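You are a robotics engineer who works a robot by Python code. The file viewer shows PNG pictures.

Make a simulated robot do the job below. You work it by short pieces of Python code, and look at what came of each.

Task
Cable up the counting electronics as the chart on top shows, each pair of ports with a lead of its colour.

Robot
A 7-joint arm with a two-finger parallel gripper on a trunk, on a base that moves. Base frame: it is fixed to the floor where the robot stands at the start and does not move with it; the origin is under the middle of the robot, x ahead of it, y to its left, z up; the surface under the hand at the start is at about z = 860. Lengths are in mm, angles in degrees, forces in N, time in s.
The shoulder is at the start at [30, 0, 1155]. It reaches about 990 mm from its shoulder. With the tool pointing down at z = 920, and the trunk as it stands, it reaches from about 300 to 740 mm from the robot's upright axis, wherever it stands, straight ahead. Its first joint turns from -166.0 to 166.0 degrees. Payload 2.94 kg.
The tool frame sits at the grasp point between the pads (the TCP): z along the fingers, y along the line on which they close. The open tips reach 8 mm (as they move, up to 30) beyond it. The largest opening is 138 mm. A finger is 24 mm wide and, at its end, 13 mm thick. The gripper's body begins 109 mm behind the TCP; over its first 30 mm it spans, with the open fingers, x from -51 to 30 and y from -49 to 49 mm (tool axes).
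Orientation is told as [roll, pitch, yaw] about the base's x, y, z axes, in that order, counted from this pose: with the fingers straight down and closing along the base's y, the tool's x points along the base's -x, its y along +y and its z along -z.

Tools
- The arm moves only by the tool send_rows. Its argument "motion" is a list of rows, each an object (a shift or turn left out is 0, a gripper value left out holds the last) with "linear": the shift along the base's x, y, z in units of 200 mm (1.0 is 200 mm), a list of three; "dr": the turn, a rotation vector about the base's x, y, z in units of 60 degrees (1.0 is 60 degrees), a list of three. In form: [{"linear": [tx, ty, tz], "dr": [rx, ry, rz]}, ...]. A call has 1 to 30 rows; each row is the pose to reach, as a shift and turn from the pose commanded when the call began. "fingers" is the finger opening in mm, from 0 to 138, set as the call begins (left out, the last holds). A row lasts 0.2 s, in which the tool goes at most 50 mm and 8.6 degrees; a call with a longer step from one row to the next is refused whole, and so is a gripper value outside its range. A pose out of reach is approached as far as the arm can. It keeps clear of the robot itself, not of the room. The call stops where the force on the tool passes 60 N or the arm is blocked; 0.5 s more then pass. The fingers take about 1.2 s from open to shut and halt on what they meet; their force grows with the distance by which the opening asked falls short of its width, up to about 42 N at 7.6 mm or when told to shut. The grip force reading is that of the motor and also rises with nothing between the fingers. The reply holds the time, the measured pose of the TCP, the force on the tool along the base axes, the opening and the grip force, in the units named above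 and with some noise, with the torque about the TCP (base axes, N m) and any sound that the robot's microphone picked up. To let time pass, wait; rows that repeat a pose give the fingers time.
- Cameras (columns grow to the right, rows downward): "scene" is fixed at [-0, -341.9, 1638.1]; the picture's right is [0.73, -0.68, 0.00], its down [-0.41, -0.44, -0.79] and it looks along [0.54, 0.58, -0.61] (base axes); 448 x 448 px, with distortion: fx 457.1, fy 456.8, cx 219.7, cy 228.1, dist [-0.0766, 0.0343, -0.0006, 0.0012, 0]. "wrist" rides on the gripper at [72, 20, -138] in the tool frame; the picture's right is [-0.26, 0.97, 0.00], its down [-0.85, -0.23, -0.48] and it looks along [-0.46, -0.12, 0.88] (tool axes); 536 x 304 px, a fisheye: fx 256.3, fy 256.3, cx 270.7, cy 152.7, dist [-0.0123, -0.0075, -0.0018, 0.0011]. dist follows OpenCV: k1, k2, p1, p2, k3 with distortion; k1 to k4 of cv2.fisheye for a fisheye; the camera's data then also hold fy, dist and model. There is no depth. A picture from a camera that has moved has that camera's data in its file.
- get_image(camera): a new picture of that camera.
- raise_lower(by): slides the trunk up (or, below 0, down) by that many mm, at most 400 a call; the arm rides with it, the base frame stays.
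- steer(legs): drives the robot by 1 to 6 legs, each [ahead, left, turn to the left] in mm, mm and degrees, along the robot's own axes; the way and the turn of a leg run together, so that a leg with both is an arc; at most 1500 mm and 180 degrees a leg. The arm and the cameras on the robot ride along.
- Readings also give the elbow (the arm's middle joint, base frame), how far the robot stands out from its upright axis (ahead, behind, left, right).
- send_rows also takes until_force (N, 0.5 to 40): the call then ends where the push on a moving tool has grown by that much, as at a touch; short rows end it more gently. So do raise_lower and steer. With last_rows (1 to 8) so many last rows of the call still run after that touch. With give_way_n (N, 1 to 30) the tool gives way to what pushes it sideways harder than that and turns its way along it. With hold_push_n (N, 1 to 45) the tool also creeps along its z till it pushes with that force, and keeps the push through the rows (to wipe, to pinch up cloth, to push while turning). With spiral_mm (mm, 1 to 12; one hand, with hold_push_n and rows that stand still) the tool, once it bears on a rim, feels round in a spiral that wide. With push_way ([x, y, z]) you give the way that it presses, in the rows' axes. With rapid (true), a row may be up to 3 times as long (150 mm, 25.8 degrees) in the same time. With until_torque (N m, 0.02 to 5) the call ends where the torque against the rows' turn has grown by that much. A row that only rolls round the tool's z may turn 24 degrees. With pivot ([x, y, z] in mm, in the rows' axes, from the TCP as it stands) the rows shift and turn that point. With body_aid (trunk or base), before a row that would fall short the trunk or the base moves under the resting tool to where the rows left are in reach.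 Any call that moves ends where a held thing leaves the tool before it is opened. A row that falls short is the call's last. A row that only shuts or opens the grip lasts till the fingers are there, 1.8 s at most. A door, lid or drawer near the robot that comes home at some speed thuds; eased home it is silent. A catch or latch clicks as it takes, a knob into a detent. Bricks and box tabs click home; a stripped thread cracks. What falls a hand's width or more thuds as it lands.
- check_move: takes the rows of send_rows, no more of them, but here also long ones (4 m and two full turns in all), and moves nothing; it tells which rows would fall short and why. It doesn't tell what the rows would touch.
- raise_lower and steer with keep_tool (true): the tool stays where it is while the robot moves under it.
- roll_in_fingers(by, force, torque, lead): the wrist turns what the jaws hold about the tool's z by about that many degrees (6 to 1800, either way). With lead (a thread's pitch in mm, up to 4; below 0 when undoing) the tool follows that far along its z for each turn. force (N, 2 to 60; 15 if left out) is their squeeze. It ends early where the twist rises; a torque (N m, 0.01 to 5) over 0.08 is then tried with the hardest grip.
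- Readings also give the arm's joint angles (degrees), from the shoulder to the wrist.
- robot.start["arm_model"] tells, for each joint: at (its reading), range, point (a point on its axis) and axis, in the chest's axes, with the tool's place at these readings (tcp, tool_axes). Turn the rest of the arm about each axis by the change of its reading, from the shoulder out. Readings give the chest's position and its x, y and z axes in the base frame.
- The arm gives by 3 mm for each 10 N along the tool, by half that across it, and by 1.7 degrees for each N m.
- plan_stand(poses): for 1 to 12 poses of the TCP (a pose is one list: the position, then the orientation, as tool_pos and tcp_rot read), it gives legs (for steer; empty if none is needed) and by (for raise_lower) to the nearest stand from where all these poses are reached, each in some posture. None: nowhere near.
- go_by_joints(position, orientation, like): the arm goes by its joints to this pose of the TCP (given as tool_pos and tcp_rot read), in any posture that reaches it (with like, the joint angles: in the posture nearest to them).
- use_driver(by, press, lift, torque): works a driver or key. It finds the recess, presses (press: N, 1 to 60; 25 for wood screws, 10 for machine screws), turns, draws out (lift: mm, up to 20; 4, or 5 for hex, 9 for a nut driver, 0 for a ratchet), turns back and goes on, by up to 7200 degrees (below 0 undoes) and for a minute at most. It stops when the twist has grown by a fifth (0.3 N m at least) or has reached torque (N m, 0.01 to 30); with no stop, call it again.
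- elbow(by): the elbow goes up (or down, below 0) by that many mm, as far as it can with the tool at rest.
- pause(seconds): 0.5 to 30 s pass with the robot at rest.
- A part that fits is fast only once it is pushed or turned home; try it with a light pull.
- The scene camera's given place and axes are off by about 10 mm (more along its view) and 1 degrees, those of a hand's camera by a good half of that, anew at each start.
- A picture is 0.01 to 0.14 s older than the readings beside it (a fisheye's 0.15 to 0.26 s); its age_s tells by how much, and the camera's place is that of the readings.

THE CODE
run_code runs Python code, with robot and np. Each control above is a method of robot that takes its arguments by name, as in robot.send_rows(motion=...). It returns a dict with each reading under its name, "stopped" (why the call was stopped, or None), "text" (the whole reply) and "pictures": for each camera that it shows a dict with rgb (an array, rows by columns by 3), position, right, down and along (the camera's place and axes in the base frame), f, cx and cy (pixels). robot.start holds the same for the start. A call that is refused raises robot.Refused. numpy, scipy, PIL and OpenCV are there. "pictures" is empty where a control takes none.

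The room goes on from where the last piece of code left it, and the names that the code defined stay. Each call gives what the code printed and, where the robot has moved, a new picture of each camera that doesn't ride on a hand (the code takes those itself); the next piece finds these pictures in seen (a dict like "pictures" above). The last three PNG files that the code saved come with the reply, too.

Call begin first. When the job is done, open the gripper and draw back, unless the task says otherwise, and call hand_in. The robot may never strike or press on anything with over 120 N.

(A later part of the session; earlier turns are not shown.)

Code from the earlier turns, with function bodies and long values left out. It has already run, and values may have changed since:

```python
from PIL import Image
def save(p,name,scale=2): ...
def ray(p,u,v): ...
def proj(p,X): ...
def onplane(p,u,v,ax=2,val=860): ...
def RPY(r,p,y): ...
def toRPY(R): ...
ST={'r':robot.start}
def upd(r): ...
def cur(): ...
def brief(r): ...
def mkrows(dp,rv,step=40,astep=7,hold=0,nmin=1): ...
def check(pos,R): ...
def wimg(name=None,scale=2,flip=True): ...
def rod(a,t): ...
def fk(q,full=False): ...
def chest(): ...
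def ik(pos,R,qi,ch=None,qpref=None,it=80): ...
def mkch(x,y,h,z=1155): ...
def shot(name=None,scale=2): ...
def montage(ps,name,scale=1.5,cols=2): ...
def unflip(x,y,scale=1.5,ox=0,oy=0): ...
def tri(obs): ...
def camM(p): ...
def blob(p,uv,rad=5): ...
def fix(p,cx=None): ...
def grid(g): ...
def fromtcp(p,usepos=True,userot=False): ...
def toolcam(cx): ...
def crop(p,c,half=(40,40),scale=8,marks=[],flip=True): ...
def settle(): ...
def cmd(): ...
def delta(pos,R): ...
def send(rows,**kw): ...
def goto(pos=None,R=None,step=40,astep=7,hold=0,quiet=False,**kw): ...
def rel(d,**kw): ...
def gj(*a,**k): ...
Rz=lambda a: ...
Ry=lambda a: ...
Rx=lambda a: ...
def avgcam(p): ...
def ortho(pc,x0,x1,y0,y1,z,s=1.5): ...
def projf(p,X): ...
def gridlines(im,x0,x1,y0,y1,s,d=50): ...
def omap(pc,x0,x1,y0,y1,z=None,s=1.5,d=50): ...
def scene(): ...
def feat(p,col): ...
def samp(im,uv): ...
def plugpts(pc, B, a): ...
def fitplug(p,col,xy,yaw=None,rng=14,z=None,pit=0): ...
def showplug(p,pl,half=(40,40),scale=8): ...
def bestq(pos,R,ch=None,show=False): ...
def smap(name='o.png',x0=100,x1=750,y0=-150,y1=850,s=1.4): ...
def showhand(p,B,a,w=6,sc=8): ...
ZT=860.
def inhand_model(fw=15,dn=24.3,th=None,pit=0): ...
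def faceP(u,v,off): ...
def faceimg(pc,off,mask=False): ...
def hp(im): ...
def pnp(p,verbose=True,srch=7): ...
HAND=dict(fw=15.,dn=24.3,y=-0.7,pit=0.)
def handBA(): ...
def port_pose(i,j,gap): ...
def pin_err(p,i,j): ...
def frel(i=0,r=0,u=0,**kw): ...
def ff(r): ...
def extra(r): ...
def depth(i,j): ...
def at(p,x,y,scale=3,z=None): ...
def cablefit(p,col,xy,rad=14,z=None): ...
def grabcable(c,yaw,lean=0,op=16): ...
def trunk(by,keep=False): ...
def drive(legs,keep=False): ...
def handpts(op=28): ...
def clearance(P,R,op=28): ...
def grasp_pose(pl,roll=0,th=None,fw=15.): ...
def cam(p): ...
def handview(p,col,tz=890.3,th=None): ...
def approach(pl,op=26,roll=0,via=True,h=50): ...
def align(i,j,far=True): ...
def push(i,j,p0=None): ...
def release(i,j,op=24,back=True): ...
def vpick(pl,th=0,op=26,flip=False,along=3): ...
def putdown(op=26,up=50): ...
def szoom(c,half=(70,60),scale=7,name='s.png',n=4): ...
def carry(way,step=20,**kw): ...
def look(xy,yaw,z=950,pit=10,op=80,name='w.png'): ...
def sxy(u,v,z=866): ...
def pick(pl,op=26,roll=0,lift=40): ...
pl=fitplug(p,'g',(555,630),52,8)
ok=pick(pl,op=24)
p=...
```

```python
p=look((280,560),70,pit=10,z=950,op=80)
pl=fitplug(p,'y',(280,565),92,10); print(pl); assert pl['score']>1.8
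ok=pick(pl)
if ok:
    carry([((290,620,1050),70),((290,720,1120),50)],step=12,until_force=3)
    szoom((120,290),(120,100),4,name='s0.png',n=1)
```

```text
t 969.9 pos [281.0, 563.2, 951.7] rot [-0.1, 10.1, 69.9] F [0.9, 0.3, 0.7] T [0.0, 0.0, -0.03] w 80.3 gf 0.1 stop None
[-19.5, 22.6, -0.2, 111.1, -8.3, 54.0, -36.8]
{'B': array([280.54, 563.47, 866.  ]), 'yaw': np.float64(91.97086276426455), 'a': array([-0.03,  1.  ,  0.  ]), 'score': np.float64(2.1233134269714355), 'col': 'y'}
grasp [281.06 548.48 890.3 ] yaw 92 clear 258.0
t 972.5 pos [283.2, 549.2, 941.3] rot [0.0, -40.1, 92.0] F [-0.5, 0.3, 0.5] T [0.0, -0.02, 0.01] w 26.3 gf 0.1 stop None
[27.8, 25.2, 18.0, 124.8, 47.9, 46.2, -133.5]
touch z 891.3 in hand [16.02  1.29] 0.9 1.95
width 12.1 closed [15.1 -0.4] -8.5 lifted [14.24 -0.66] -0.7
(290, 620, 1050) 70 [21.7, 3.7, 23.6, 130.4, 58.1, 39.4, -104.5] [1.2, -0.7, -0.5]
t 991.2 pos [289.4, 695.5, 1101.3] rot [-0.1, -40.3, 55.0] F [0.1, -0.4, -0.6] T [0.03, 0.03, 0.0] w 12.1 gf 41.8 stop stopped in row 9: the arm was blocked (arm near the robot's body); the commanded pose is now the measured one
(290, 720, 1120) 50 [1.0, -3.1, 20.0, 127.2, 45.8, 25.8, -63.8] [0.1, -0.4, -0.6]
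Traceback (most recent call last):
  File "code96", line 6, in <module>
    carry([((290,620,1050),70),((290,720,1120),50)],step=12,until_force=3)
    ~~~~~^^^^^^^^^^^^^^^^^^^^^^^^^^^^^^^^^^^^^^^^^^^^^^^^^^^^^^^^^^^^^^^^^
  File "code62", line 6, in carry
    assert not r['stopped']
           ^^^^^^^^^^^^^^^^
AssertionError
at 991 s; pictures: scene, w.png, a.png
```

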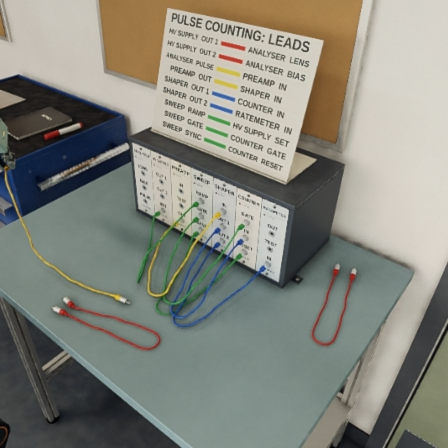

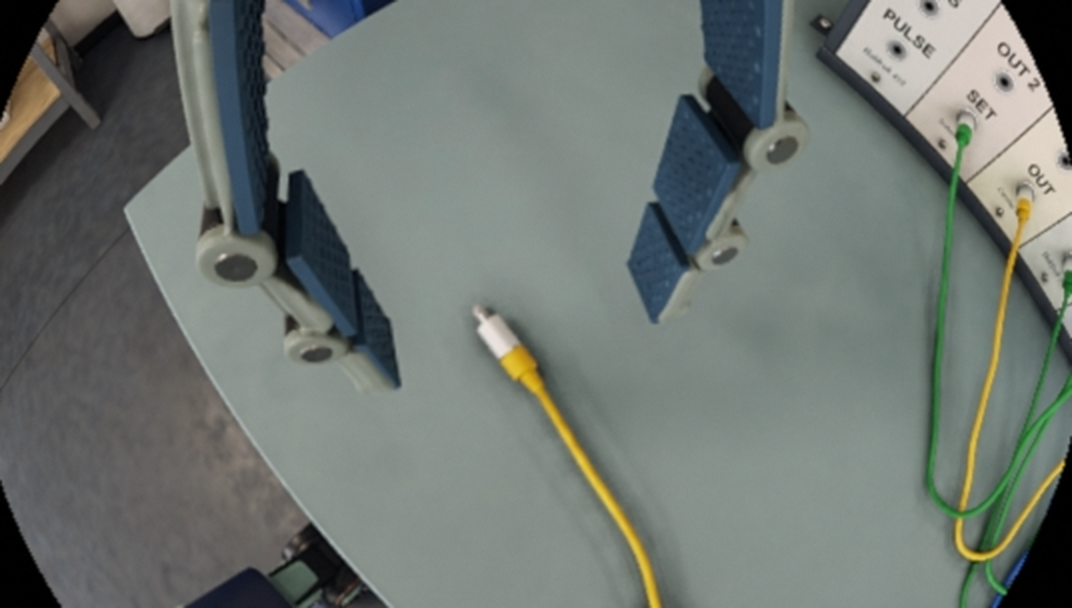

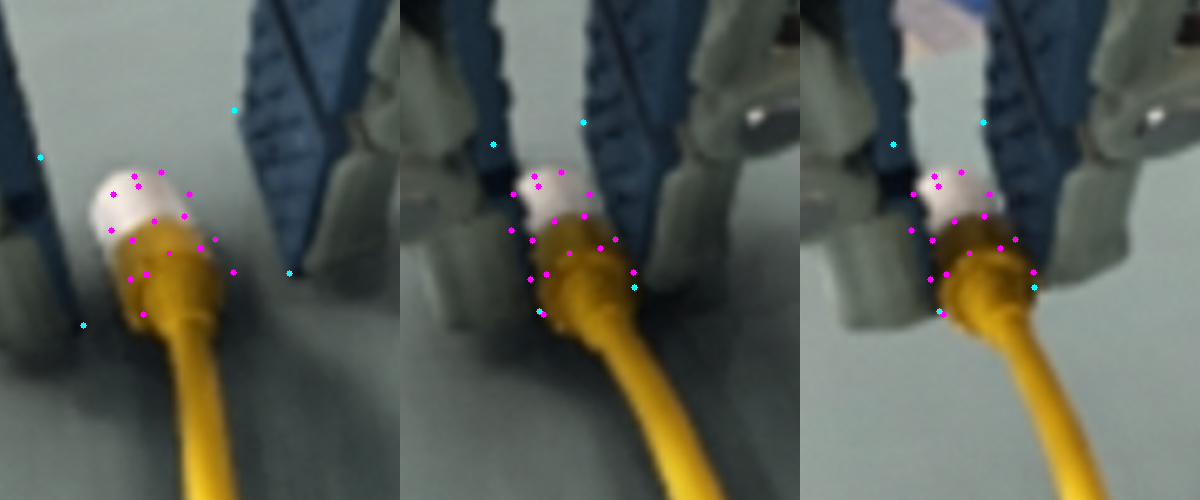

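```python
carry([((420,700,1060),35),((505,580,990),12)],step=15)
szoom((130,270),(120,100),4,n=1)
```

```text
(420, 700, 1060) 35 [-15.1, 15.3, 5.2, 112.4, 14.7, 13.1, -20.2] [1.5, 0.2, -0.4]
(505, 580, 990) 12 [-20.7, 26.4, -13.1, 109.6, 14.4, 4.8, -6.5] [0.2, -0.4, -0.2]
at 997 s; pictures: scene, s.png
```

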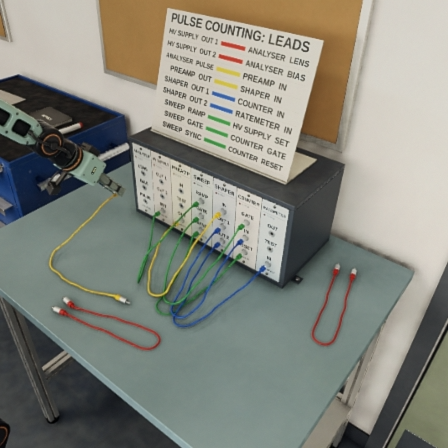

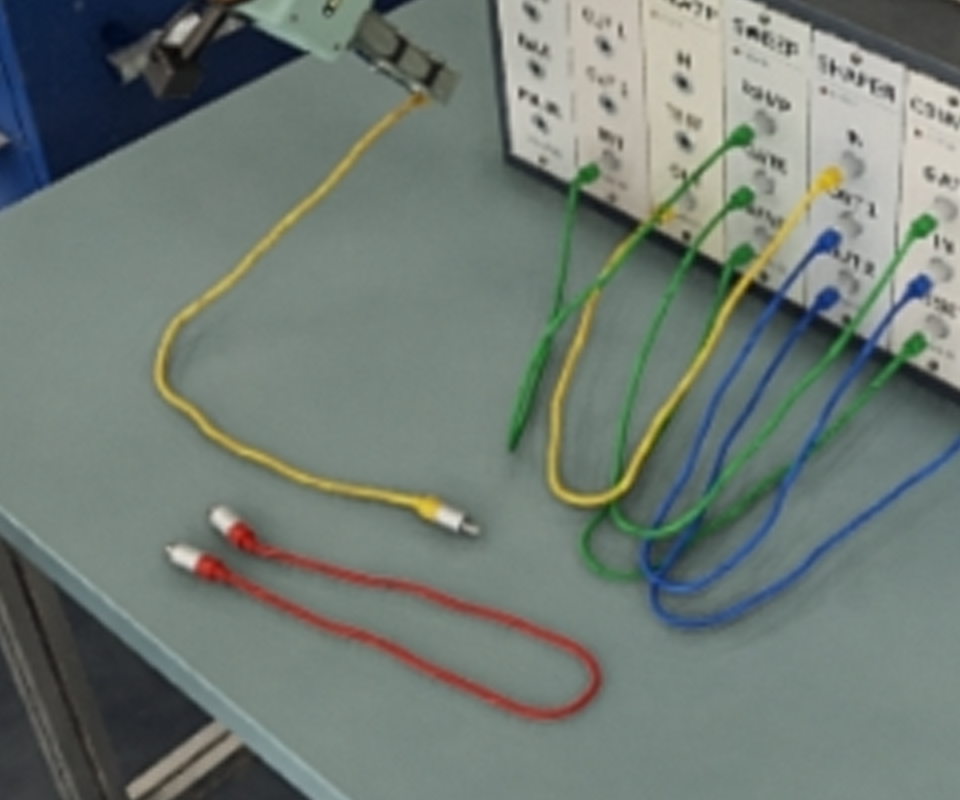

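```python
p=align(0,2)
if push(0,2,p):
    release(0,2)
    goto((430,450,1070),RPY(0,-15,-10))
    xy=sxy(10+445/4,170+515/4); print(xy)
    p=look(xy,-40,pit=10,z=965,op=80)
    pl=fitplug(p,'y',xy,None,25); print(pl)
```

```text
t 998.5 pos [529.7, 559.1, 940.6] rot [0.2, -39.9, 9.1] F [0.7, -0.7, -0.1] T [0.03, -0.01, 0.01] w 12.1 gf 42.0 stop None
[-15.3, 33.6, -9.5, 107.4, 15.0, -0.2, -6.5]
pnp n 13 rms 0.26 tcp [528.57 559.94 941.14] read [529.2 559.  941. ] rpy [  0.09 -39.84   9.16]
pin rel port (in, right, up) [-24.86   0.68   1.03]
pnp n 11 rms 0.31 tcp [546.51 565.3  939.  ] read [547.2 565.1 940.4] rpy [  0.05 -39.79   9.18]
pin rel port (in, right, up) [-6.33 -1.72 -1.14]
stage1 [-4.12 -0.02  1.78] 4.81 []
stage2 [-3.93 -0.32  1.12] 11.43 ['heard: snap', "stopped in row 11: the force on the tool changed by as much as was asked; the commanded pose now lies on the row's line, as far along as the tool got"] []
pull test [ 2.47 -0.9  -1.14] 11.46 []
t 1013.6 pos [430.6, 446.9, 1071.0] rot [0.2, -15.2, -10.1] F [0.4, -0.2, -0.8] T [0.01, -0.02, 0.0] w 24.4 gf 0.1 stop None
[363.54 341.65 866.  ]
t 1015.2 pos [367.1, 339.8, 966.6] rot [0.1, 9.8, -40.1] F [0.1, -0.5, -0.3] T [-0.04, -0.05, -0.01] w 80.2 gf 0.0 stop None
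[-6.8, 33.1, -34.1, 97.3, 24.2, 65.8, 12.1]
{'B': array([358.94, 341.69, 866.  ]), 'yaw': np.float64(-72.57095910022275), 'a': array([ 0.3 , -0.95,  0.  ]), 'score': np.float64(2.118499279022217), 'col': 'y'}
at 1016 s; pictures: scene, b.png, w.png
```

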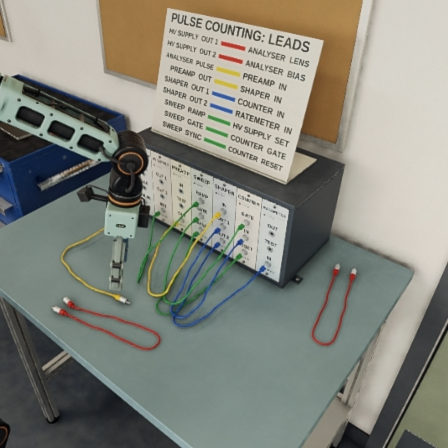

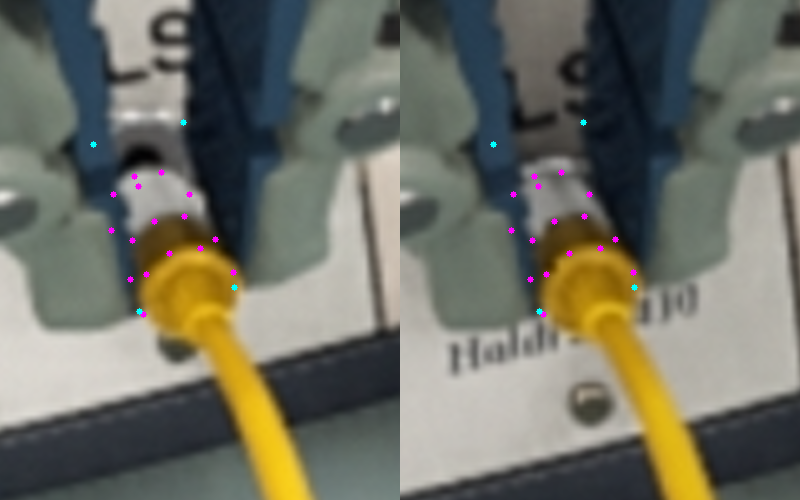

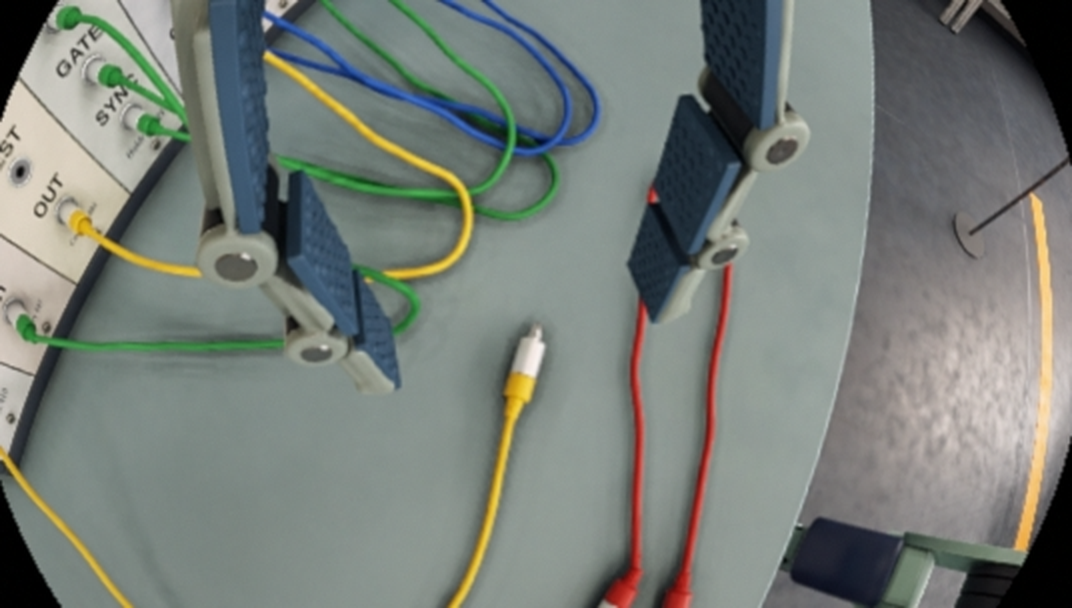

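```python
ok=pick(pl)
if ok:
    carry([((420,400,1060),-35),((525,425,1060),5)],step=15)
    p=align(2,0)
    if push(2,0,p):
        release(2,0)
        goto((420,450,1100),RPY(0,-15,30))
        p=look((260,405),70,pit=10,z=945,op=100)
        Image.fromarray(omap(cam(p),170,380,280,520,ZT+4,3.5,50)).save('o.png')
```

```text
grasp [354.45 356.   890.3 ] yaw -73 clear 219.0
t 1018.0 pos [356.8, 357.7, 941.0] rot [0.3, -40.3, -73.0] F [-0.7, -0.9, -0.2] T [-0.02, -0.03, 0.03] w 25.5 gf 0.2 stop None
[-60.5, 50.9, -66.8, 118.3, 9.6, 33.5, 79.3]
touch z 889.8 in hand [16.47 -2.58] 1.0 1.98
width 11.8 closed [16.33 -0.99] -0.7 lifted [16.69 -1.67] 1.1
(420, 400, 1060) -35 [-68.5, 26.2, -73.5, 119.4, -7.5, 23.7, 53.1] [-0.3, 0.4, -0.2]
(525, 425, 1060) 5 [2.9, 18.5, -4.5, 107.5, 13.6, 14.6, -15.4] [-0.5, -0.1, 1.1]
t 1030.4 pos [549.7, 427.3, 1031.8] rot [-0.2, -39.8, 9.4] F [0.4, 1.0, 0.5] T [0.02, 0.02, 0.0] w 11.8 gf 41.9 stop None
[11.8, 24.7, 4.5, 103.7, 17.2, 12.8, -24.6]
pnp n 34 rms 0.11 tcp [ 550.21  427.54 1030.4 ] read [ 549.8  427.1 1031.7] rpy [ -0.29 -39.82   9.33]
pin rel port (in, right, up) [-24.21  -1.44  -0.07]
pnp n 35 rms 0.17 tcp [ 567.66  429.   1029.33] read [ 568.   428.7 1029.5] rpy [ -0.28 -39.86   9.34]
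pin rel port (in, right, up) [-6.74 -0.12 -1.1 ]
stage1 [-4.7  -1.56 -0.52] 4.65 []
stage2 [-3.64 -1.02 -0.86] 11.32 ['heard: snap', "stopped in row 10: the force on the tool changed by as much as was asked; the commanded pose now lies on the row's line, as far along as the tool got"] []
pull test [ 2.14 -0.18 -2.55] 11.34 []
t 1044.4 pos [422.6, 450.3, 1102.5] rot [-0.1, -15.2, 30.0] F [-0.4, -0.2, 0.3] T [0.0, 0.0, 0.02] w 24.4 gf 0.1 stop None
t 1046.2 pos [264.7, 406.3, 947.0] rot [-0.2, 9.7, 70.0] F [-0.4, -0.8, -0.2] T [0.03, 0.01, 0.02] w 99.2 gf 0.0 stop None
[5.9, 14.9, 6.1, 124.2, -14.2, 46.3, -51.4]
at 1047 s; pictures: scene, b.png, w.png, o.png
```

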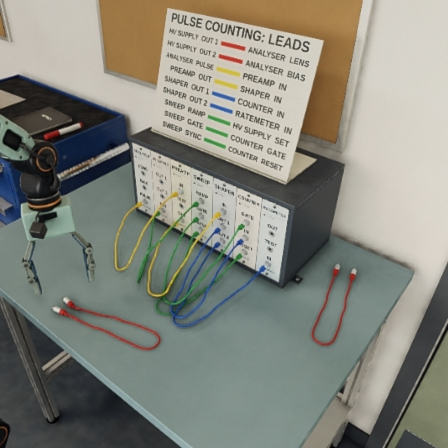

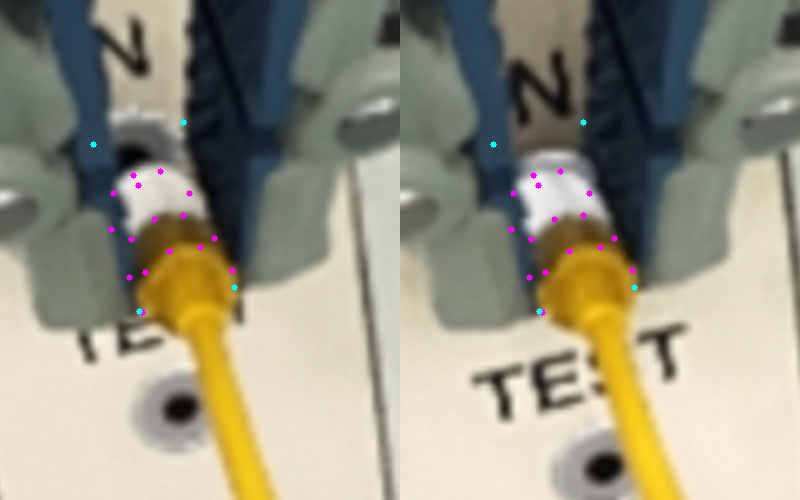

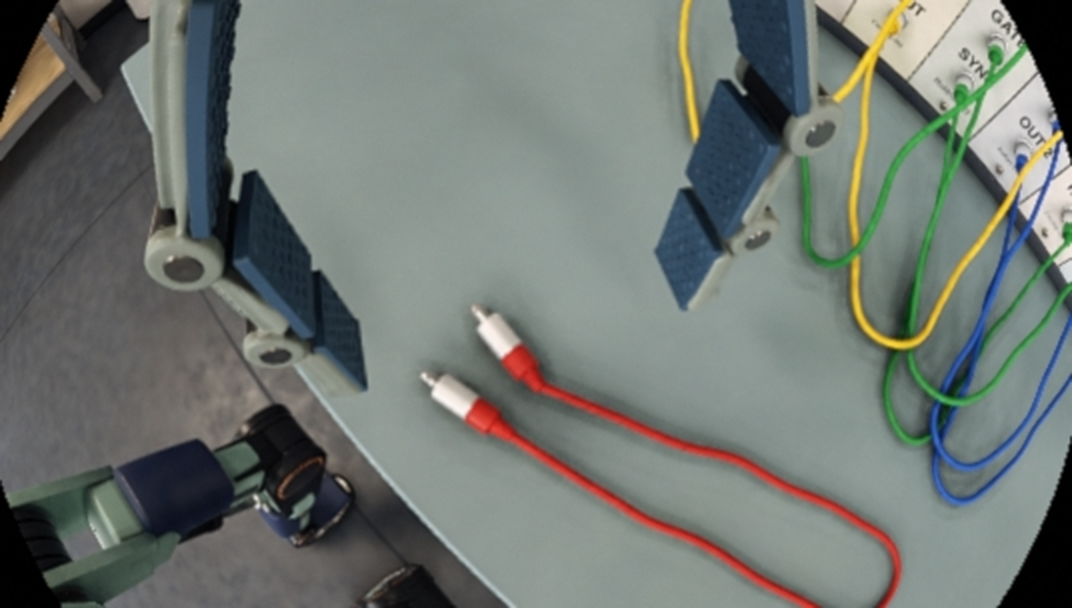

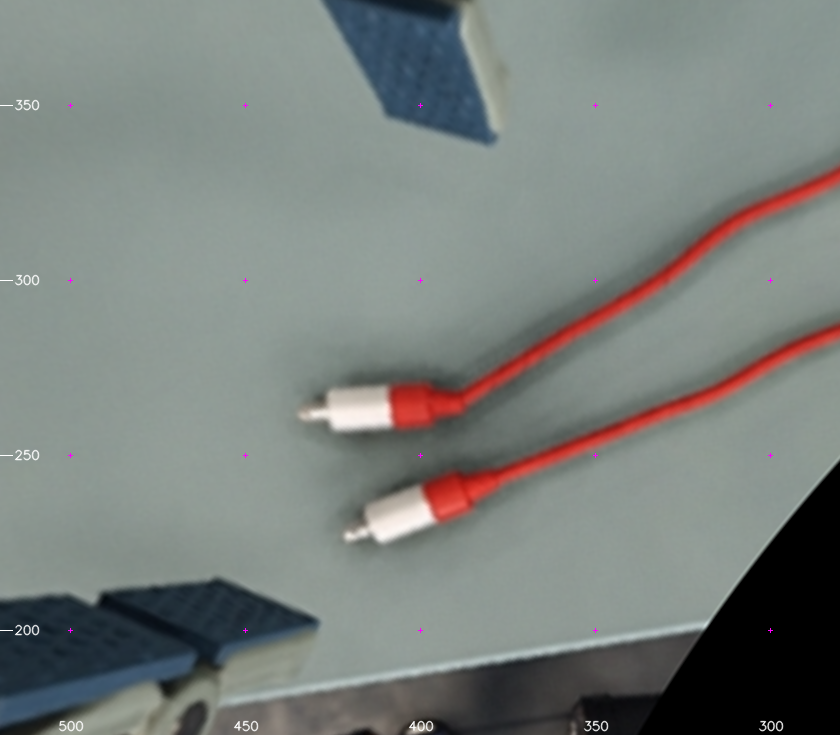

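```python
pl=fitplug(p,'r',(263,408),92,6); print(pl); print(fitplug(p,'r',(236,397),112,6))
P,R=approach(pl,19)
goto(P+[0,0,15],R,hold=2,step=20)
for k in range(2):
    pa=shot(); hv=handview(pa,'r',tz=pa['tcp'][2]); print(pa['tcp'],hv)
    d=hv['B'][:2]-[16.3,0.8]; d[0]=np.clip(d[0],-2,2)*0.5
    if abs(d[1])<0.7: break
    rel(Rz(pl['yaw'])@np.r_[d,0],quiet=True,hold=1)
r=send(mkrows([0,0,-20],[0,0,0],1.5),until_force=3); brief(r)
pb=shot(); hv=handview(pb,'r'); print(hv)
Image.fromarray(np.hstack([crop(q,(268,135),(60,60),6) for q in (pa,pb)])).save('a.png')
```

```text
{'B': array([263.55, 407.38, 866.  ]), 'yaw': np.float64(93.2759512225324), 'a': array([-0.06,  1.  ,  0.  ]), 'score': np.float64(2.2075607776641846), 'col': 'r'}
{'B': array([236.27, 396.99, 866.  ]), 'yaw': np.float64(110.99808443380437), 'a': array([-0.36,  0.93,  0.  ]), 'score': np.float64(2.1294078826904297), 'col': 'r'}
grasp [264.41 392.4  890.3 ] yaw 93 clear 297.0
t 1048.7 pos [267.0, 393.2, 940.9] rot [-0.1, -40.5, 93.0] F [-0.8, 0.4, 0.1] T [0.01, -0.05, -0.02] w 19.4 gf 0.1 stop None
[48.6, 28.0, 16.8, 119.7, 33.1, 58.2, -141.0]
t 1049.5 pos [267.7, 392.5, 906.0] rot [-0.3, -40.4, 92.9] F [-0.2, 0.4, 0.0] T [-0.02, -0.02, 0.01] w 19.4 gf 0.1 stop None
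[267.6 392.6 906.1] {'B': array([ 15.65,   3.33, 866.  ]), 'yaw': np.float64(-0.2488476819719665), 'a': array([ 1., -0.,  0.]), 'score': np.float64(2.091315746307373), 'col': 'r'}
[266.5 392.4 905.5] {'B': array([ 14.03,   0.45, 866.  ]), 'yaw': np.float64(0.47505133900475016), 'a': array([1.  , 0.01, 0.  ]), 'score': np.float64(2.142573356628418), 'col': 'r'}
t 1054.2 pos [263.8, 392.2, 890.3] rot [-0.1, -40.3, 93.0] F [0.5, -0.2, -0.2] T [-0.03, 0.02, -0.01] w 19.5 gf 0.0 stop stopped in row 13: the force on the tool changed by as much as was asked; the commanded pose now lies on the row's line, as far along as the tool got
{'B': array([ 16.74,  -0.18, 866.  ]), 'yaw': np.float64(1.160092946819475), 'a': array([1.  , 0.02, 0.  ]), 'score': np.float64(2.0195047855377197), 'col': 'r'}
at 1055 s; pictures: scene, a.png
```

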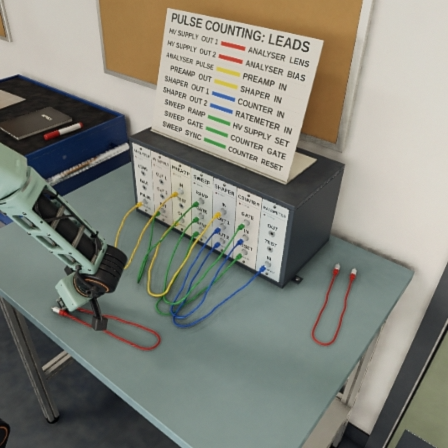

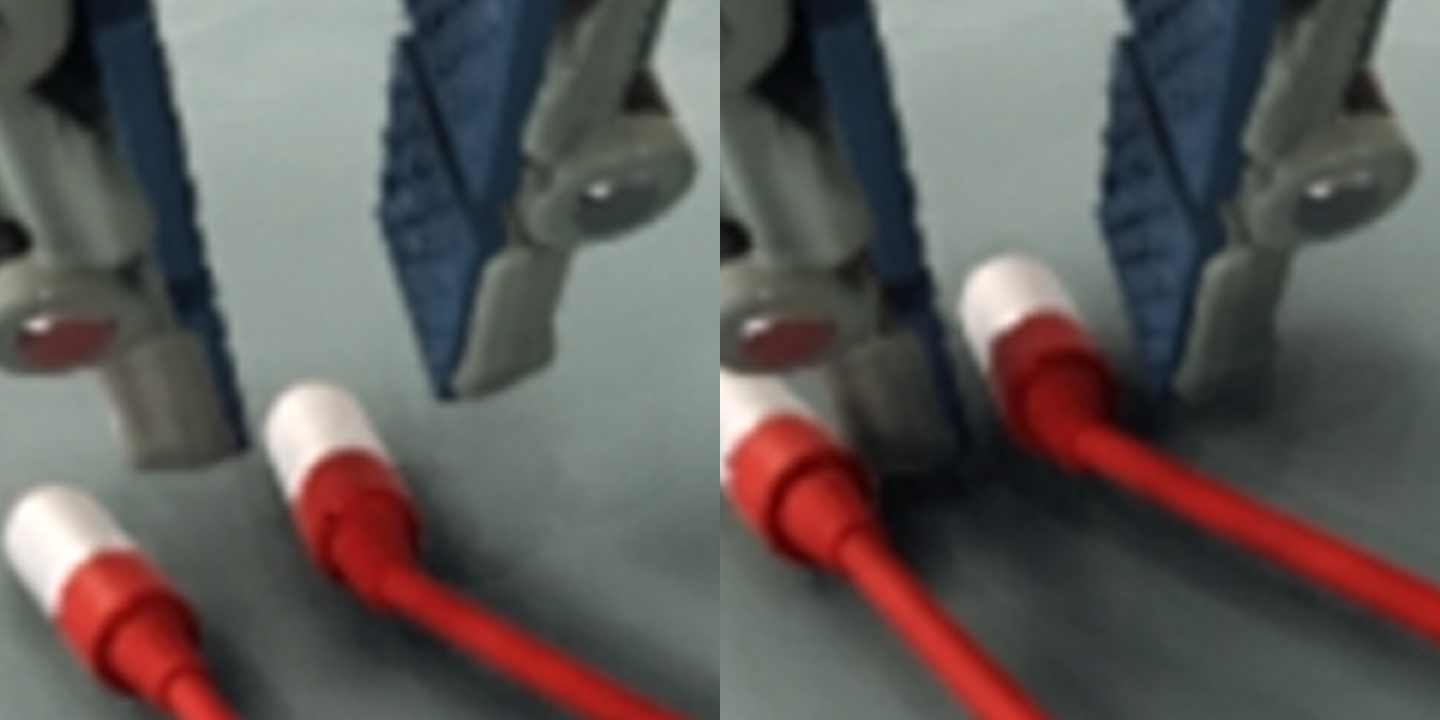

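```python
r=send([{'linear':[0,0,0]}],fingers=0); pc_=shot(); rel((0,0,40),step=15,hold=1,quiet=True); pd=shot(); print(ST['r']['gripper_width'])
HAND.update(fw=16.,col='r'); B,a=handBA()
Image.fromarray(np.hstack([showhand(pc_,B,a,6,5),showhand(pd,B,a,6,5)])).save('a.png')
assert 10.5<ST['r']['gripper_width']<13.5
carry([((350,470,1000),80),((450,560,1060),45)],step=15)
szoom((130,290),(120,100),4,name='s0.png',n=1)
carry([((510,520,1040),12)],step=15)
szoom((130,290),(120,100),4,n=1)
```

```text
12.4
(350, 470, 1000) 80 [39.9, 22.8, 21.0, 114.9, 41.4, 53.4, -120.3] [0.6, -0.8, -0.4]
(450, 560, 1060) 45 [20.3, 16.3, 19.6, 112.0, 44.8, 27.6, -75.6] [-0.1, -1.1, 0.1]
(510, 520, 1040) 12 [-13.4, 20.0, -12.8, 109.9, 24.9, 11.6, -23.6] [-1.2, -0.3, -0.5]
at 1066 s; pictures: scene, a.png, s0.png, s.png
```

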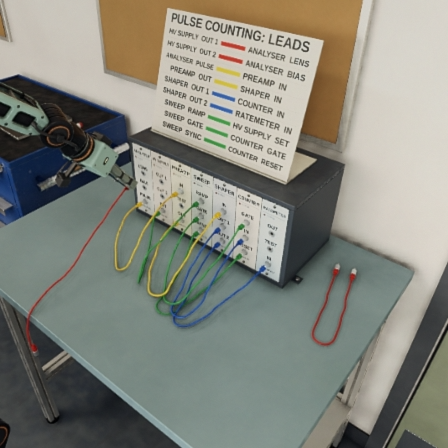

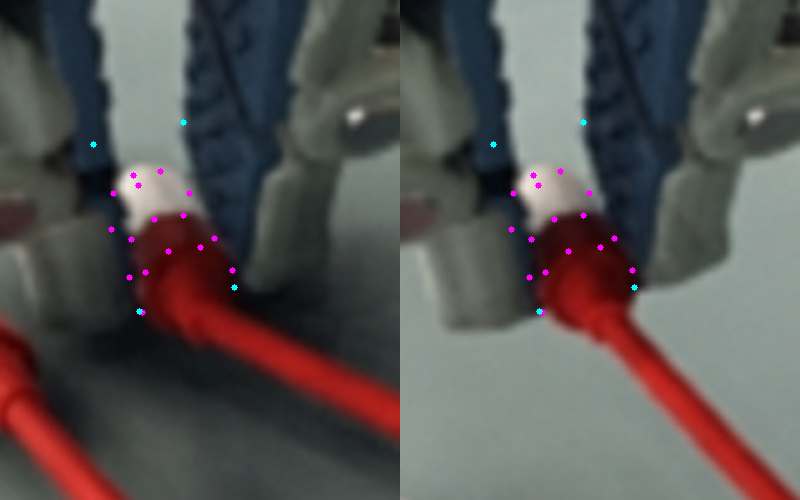

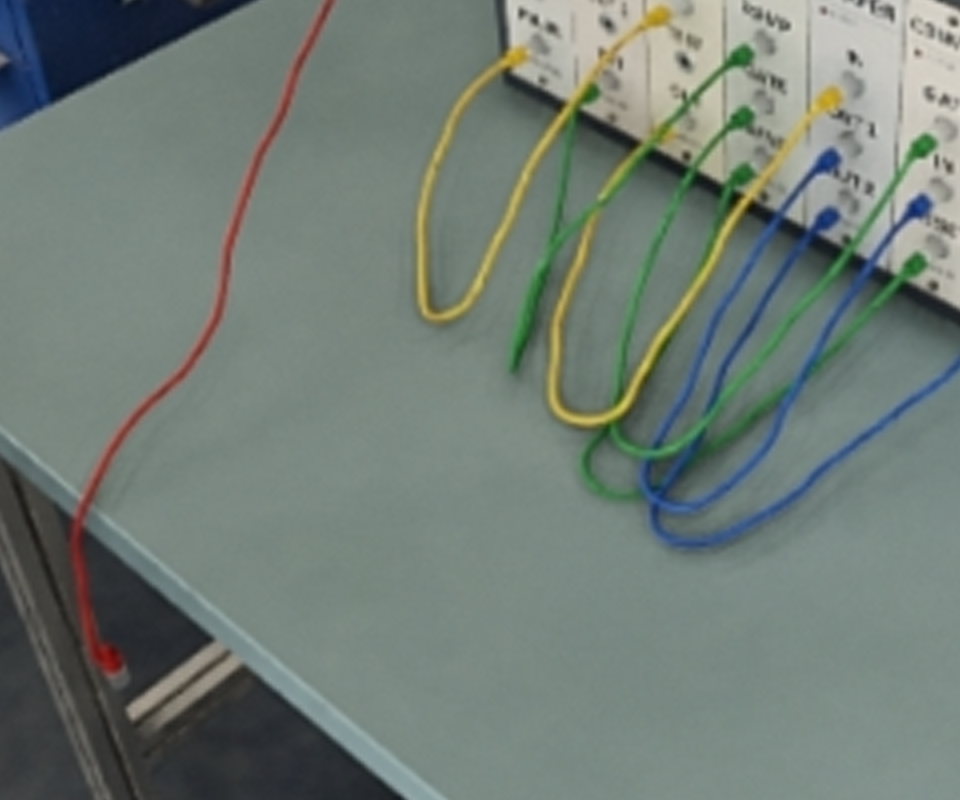

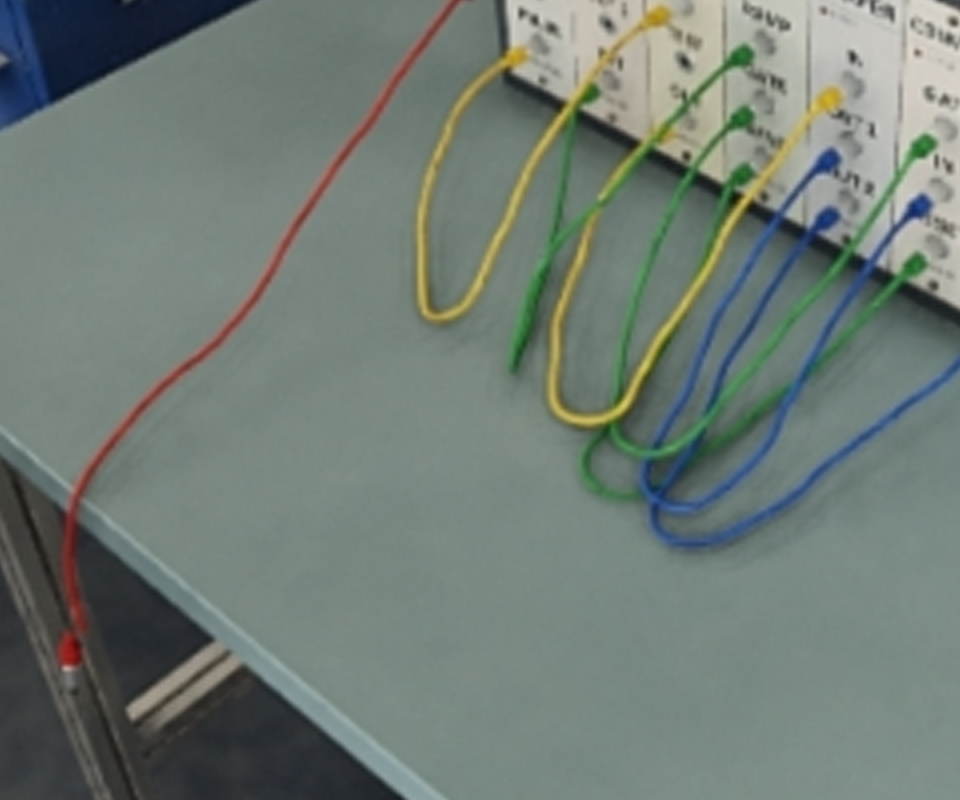

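```python
carry([((500,380,1200),9),((490,270,1290),9),((470,250,1345),9)],step=12,until_force=4)
robot.pause(seconds=1)
szoom((130,290),(120,100),4,n=1)
```

```text
(500, 380, 1200) 9 [-2.0, 8.1, -18.7, 97.3, 21.7, 38.1, -29.2] [0.2, -0.2, -0.6]
(490, 270, 1290) 9 [10.0, 10.7, -22.9, 80.1, 28.9, 57.8, -40.6] [0.6, 0.2, -0.6]
(470, 250, 1345) 9 [12.9, 10.2, -24.1, 71.6, 29.0, 67.4, -40.0] [-0.6, 1.1, -0.3]
at 1088 s; pictures: scene, s.png
```

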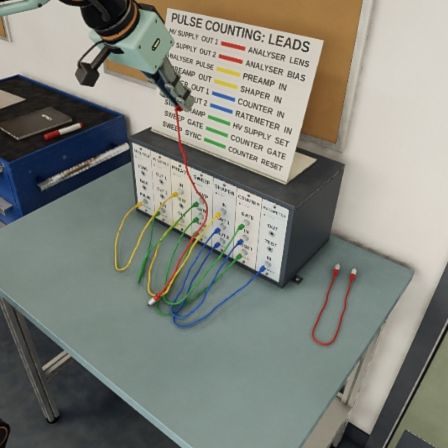

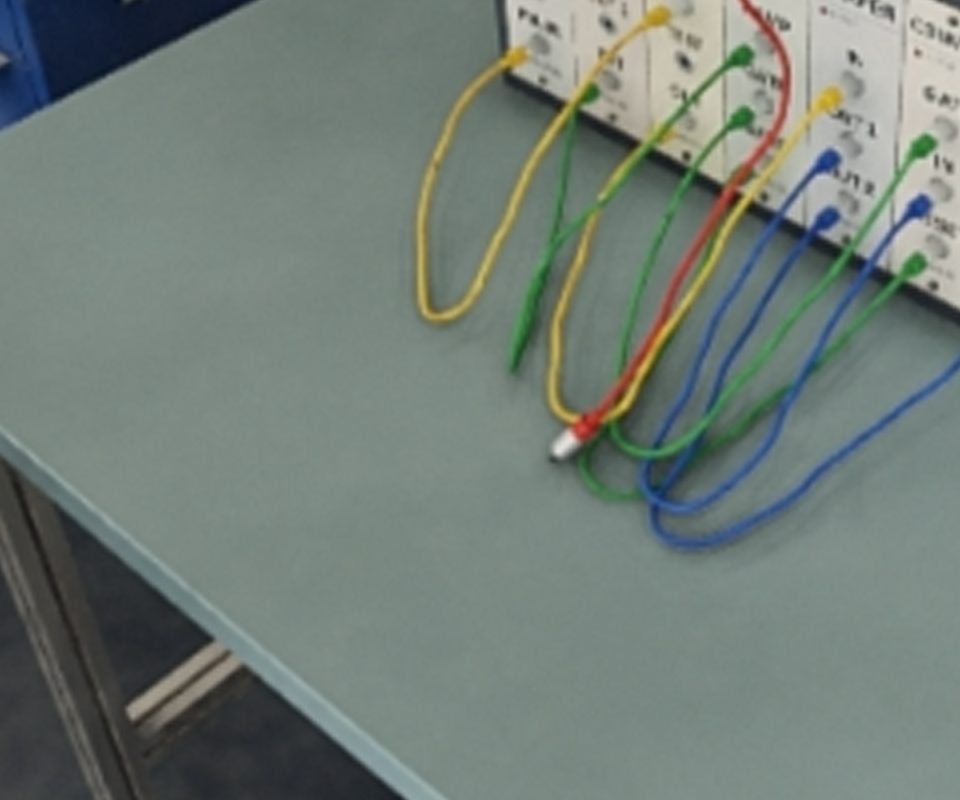

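```python
carry([((470,300,1375),9)],step=10)
drive([[-90,0,0]])
carry([((350,380,1350),9,30)],step=10)
robot.pause(seconds=1)
szoom((130,290),(120,100),4,name='s0.png',n=1)
carry([((340,500,1280),9,28),((350,610,1150),15,28),((430,620,1070),15,38),((500,570,1020),9)],step=12)
szoom((130,290),(120,100),4,n=1)
```

```text
(470, 300, 1375) 9 [7.8, 8.5, -22.2, 68.1, 23.4, 69.3, -31.1] [0.0, -1.1, 0.4]
t 1091.1 pos [380.6, 286.4, 1377.9] rot [0.2, -39.9, 9.2] F [0.4, -0.3, 0.1] T [-0.02, 0.0, 0.02] w 12.4 gf 41.6 stop None
[-216.0, 384.0, 8.5] [-215.6, 381.7, 1116.6]
(350, 380, 1350) 9 [-3.2, 5.9, -16.9, 71.0, 8.7, 74.1, -13.9] [0.4, 0.9, -1.2]
(340, 500, 1280) 9 [-13.6, 4.7, -9.5, 83.1, -1.0, 64.3, 4.1] [-0.4, -0.1, 0.0]
(350, 610, 1150) 15 [-20.2, 12.6, -4.6, 94.8, -4.8, 45.1, 11.9] [-0.2, -0.1, -0.1]
(430, 620, 1070) 15 [-19.1, 24.1, -5.9, 96.9, -6.5, 21.7, 13.3] [0.4, 0.6, -0.2]
(500, 570, 1020) 9 [-13.6, 34.5, -7.1, 89.7, -5.2, 16.7, 13.0] [-0.8, 0.0, 0.4]
at 1108 s; pictures: scene, s0.png, s.png
```

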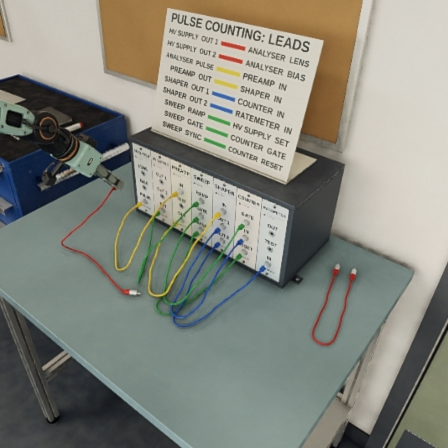

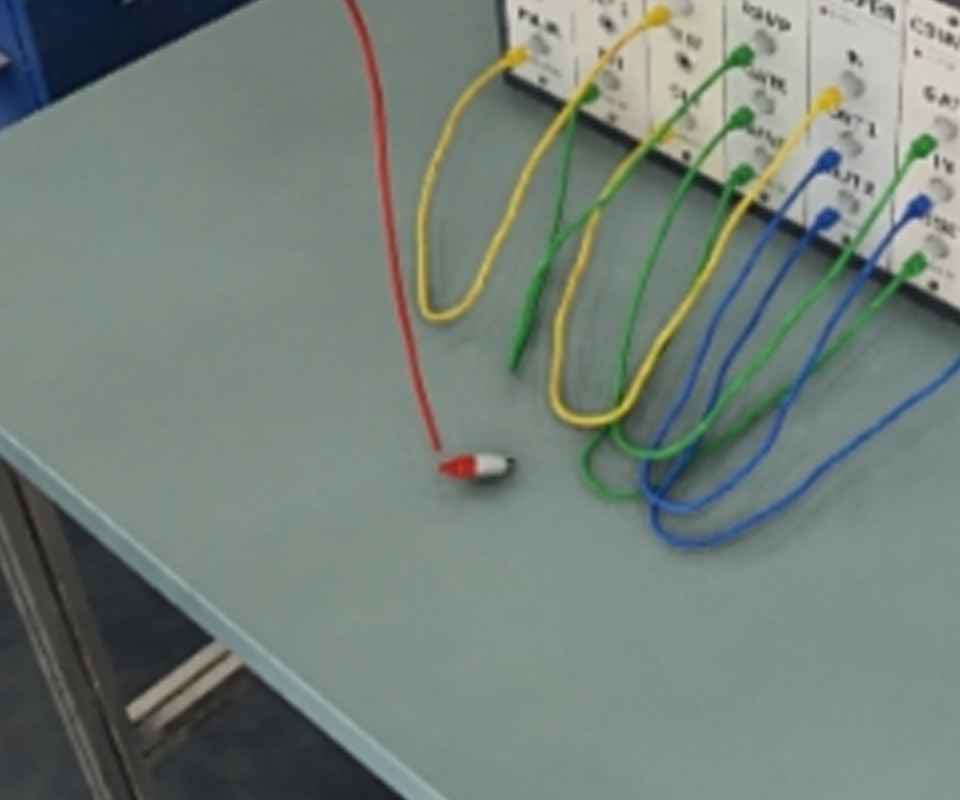

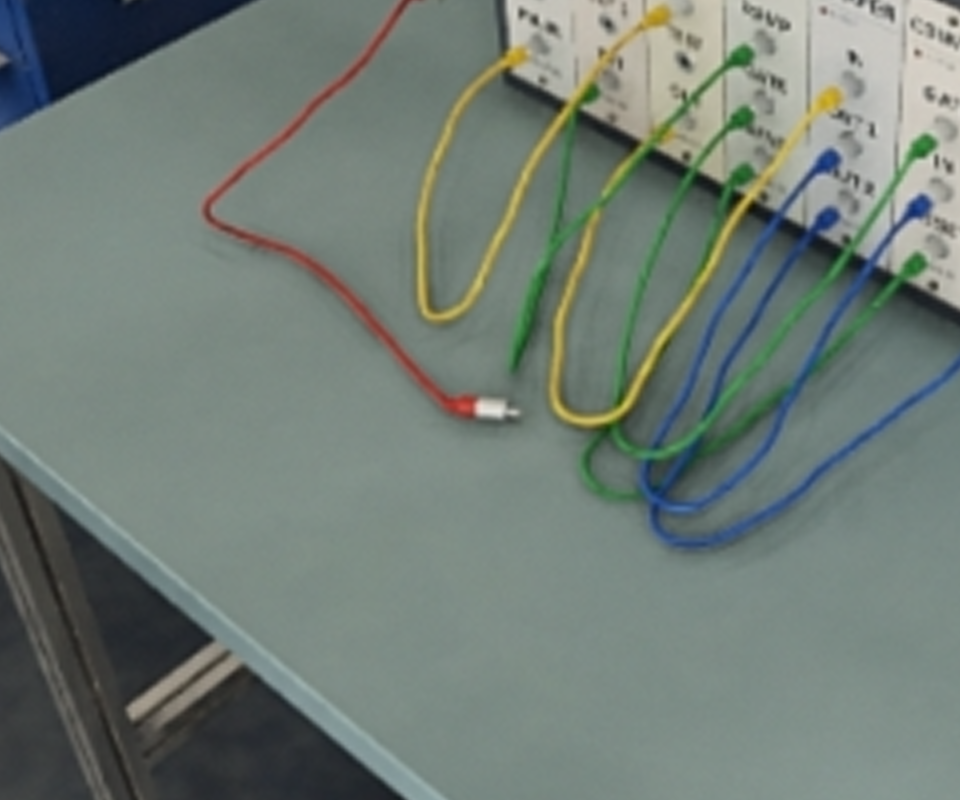

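```python
p=align(0,1)
if push(0,1,p):
    release(0,1)
    goto((430,450,1090),RPY(0,-15,-10))
    xy=sxy(10+475/4,190+408/4); print(xy)
    p=look(xy-[15,0,0],-25,pit=10,z=975,op=80)
    pl=fitplug(p,'r',xy,None,25); print(pl)
    Image.fromarray(omap(cam(p),280,520,230,500,ZT+4,3.2,50)).save('o.png')
```

```text
t 1109.2 pos [530.6, 559.9, 984.3] rot [0.2, -40.2, 9.0] F [0.9, -0.3, 0.2] T [-0.01, -0.01, -0.03] w 12.4 gf 41.3 stop None
[-9.8, 40.5, -4.6, 85.4, -4.6, 14.3, 10.7]
pnp n 24 rms 0.24 tcp [529.25 560.65 983.11] read [530.7 559.9 983.8] rpy [  0.23 -40.16   9.03]
pin rel port (in, right, up) [-23.47   0.07  -1.93]
pnp n 21 rms 0.25 tcp [546.16 564.42 985.64] read [547.4 563.5 987. ] rpy [  0.17 -40.13   9.09]
pin rel port (in, right, up) [-6.18 -0.94  0.58]
stage1 [-2.7  -0.63 -0.67] 4.46 []
stage2 [-4.24  0.89 -0.88] 11.99 ['heard: snap', "stopped in row 11: the force on the tool changed by as much as was asked; the commanded pose now lies on the row's line, as far along as the tool got"] []
pull test [ 2.21  0.8  -3.67] 11.8 []
t 1124.4 pos [435.1, 450.0, 1090.8] rot [0.3, -15.1, -9.8] F [0.7, -0.1, 0.7] T [0.01, 0.01, -0.03] w 24.3 gf 0.0 stop None
[388.39 348.58 866.  ]
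t 1125.9 pos [371.2, 350.3, 976.6] rot [0.4, 9.7, -25.0] F [-0.6, 0.5, -0.3] T [-0.01, -0.04, 0.01] w 79.5 gf 0.0 stop None
[8.7, 42.9, -8.8, 71.8, 9.6, 75.0, 14.6]
{'B': array([386.57, 346.42, 866.  ]), 'yaw': np.float64(-50.19040511106863), 'a': array([ 0.64, -0.77,  0.  ]), 'score': np.float64(2.0021209716796875), 'col': 'r'}
at 1126 s; pictures: scene, b.png, w.png, o.png
```

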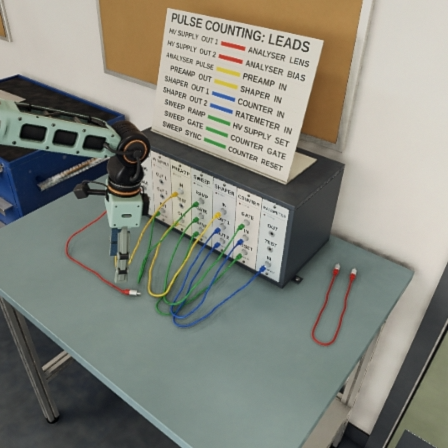

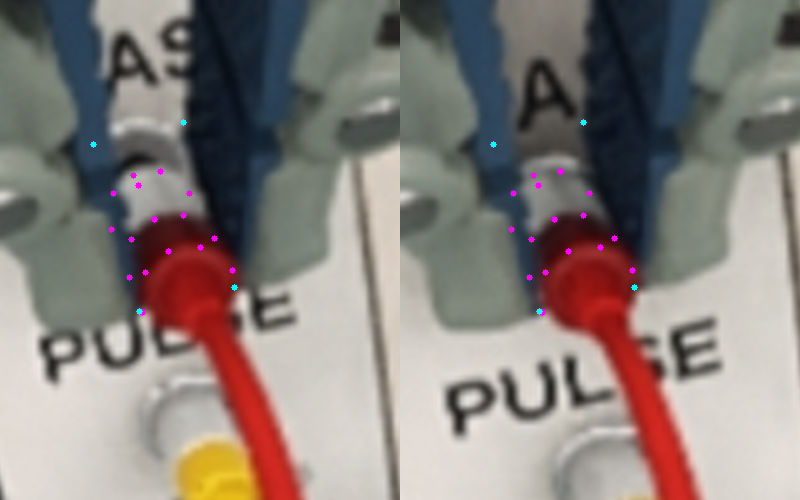

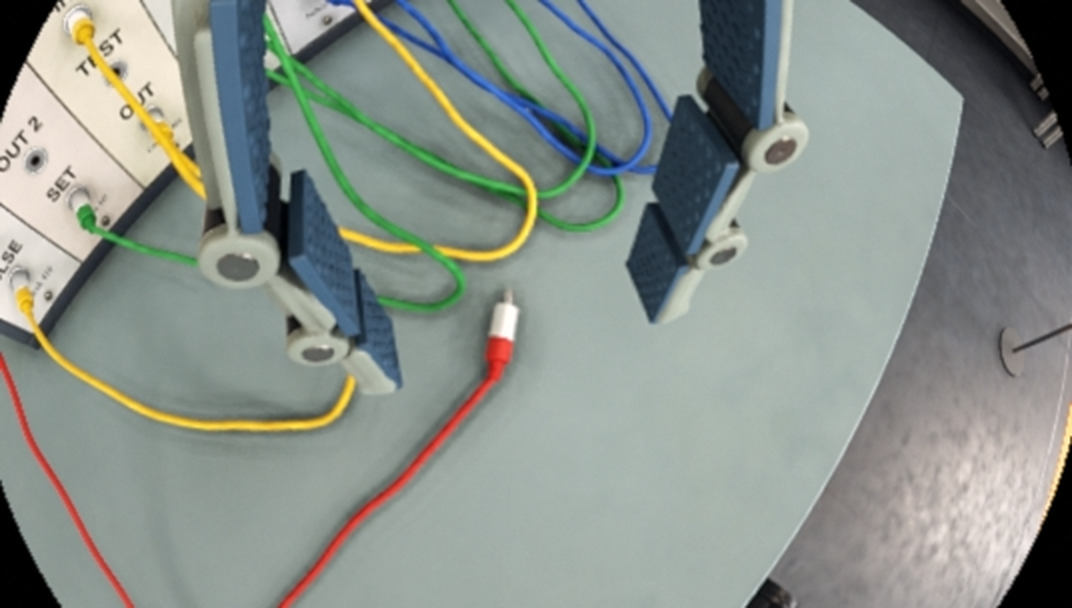

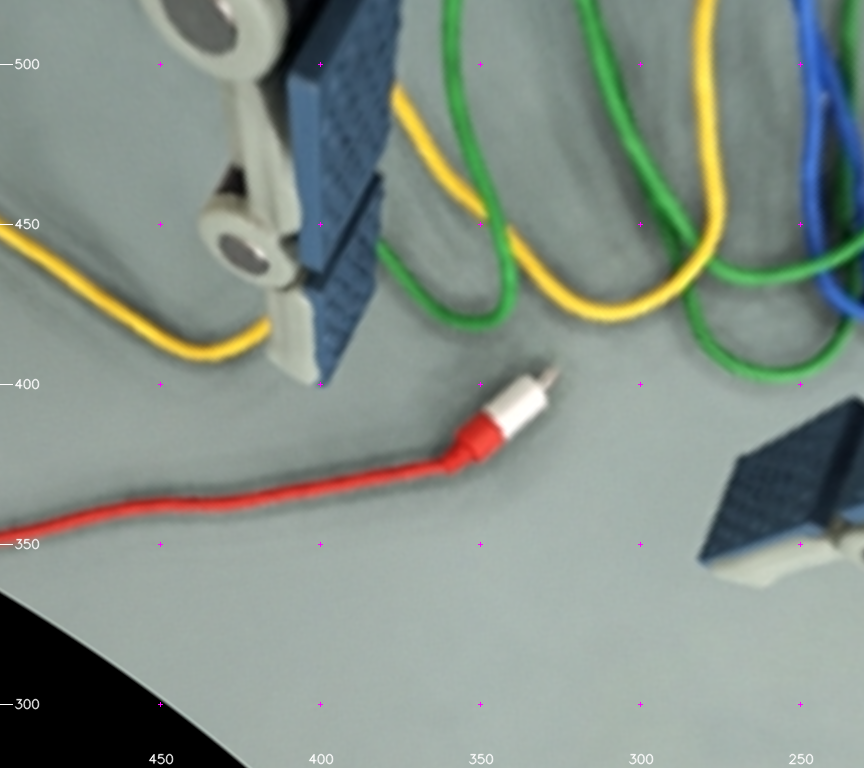

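```python
ok=pick(pl,op=22)
if ok:
    carry([((390,420,1050),-25),((480,500,1050),5),((520,495,1010),9)],step=15)
    p=shot('w.png',2)
```

```text
grasp [376.96 357.94 890.3 ] yaw -50 clear 213.0
t 1128.5 pos [378.1, 356.7, 940.4] rot [0.1, -40.0, -50.1] F [0.3, 0.3, -0.1] T [-0.03, -0.01, -0.03] w 22.4 gf 0.0 stop None
[-41.8, 42.8, -48.0, 109.4, -16.1, 21.2, 80.2]
touch z 890.0 in hand [16.48 -3.4 ] -0.6 1.96
width 12.0 closed [15.6  -0.58] -2.5 lifted [14.54 -0.71] -1.9
(390, 420, 1050) -25 [-43.8, 22.1, -44.7, 111.6, -24.2, 21.7, 59.5] [-0.6, 0.6, 0.0]
(480, 500, 1050) 5 [-6.3, 26.7, -3.8, 97.2, -10.6, 16.4, 16.1] [0.0, 0.9, -0.1]
(520, 495, 1010) 9 [2.6, 35.1, 4.4, 90.5, -9.0, 14.3, 7.4] [-0.1, 0.1, 0.7]
at 1142 s; pictures: scene, a.png, w.png
```

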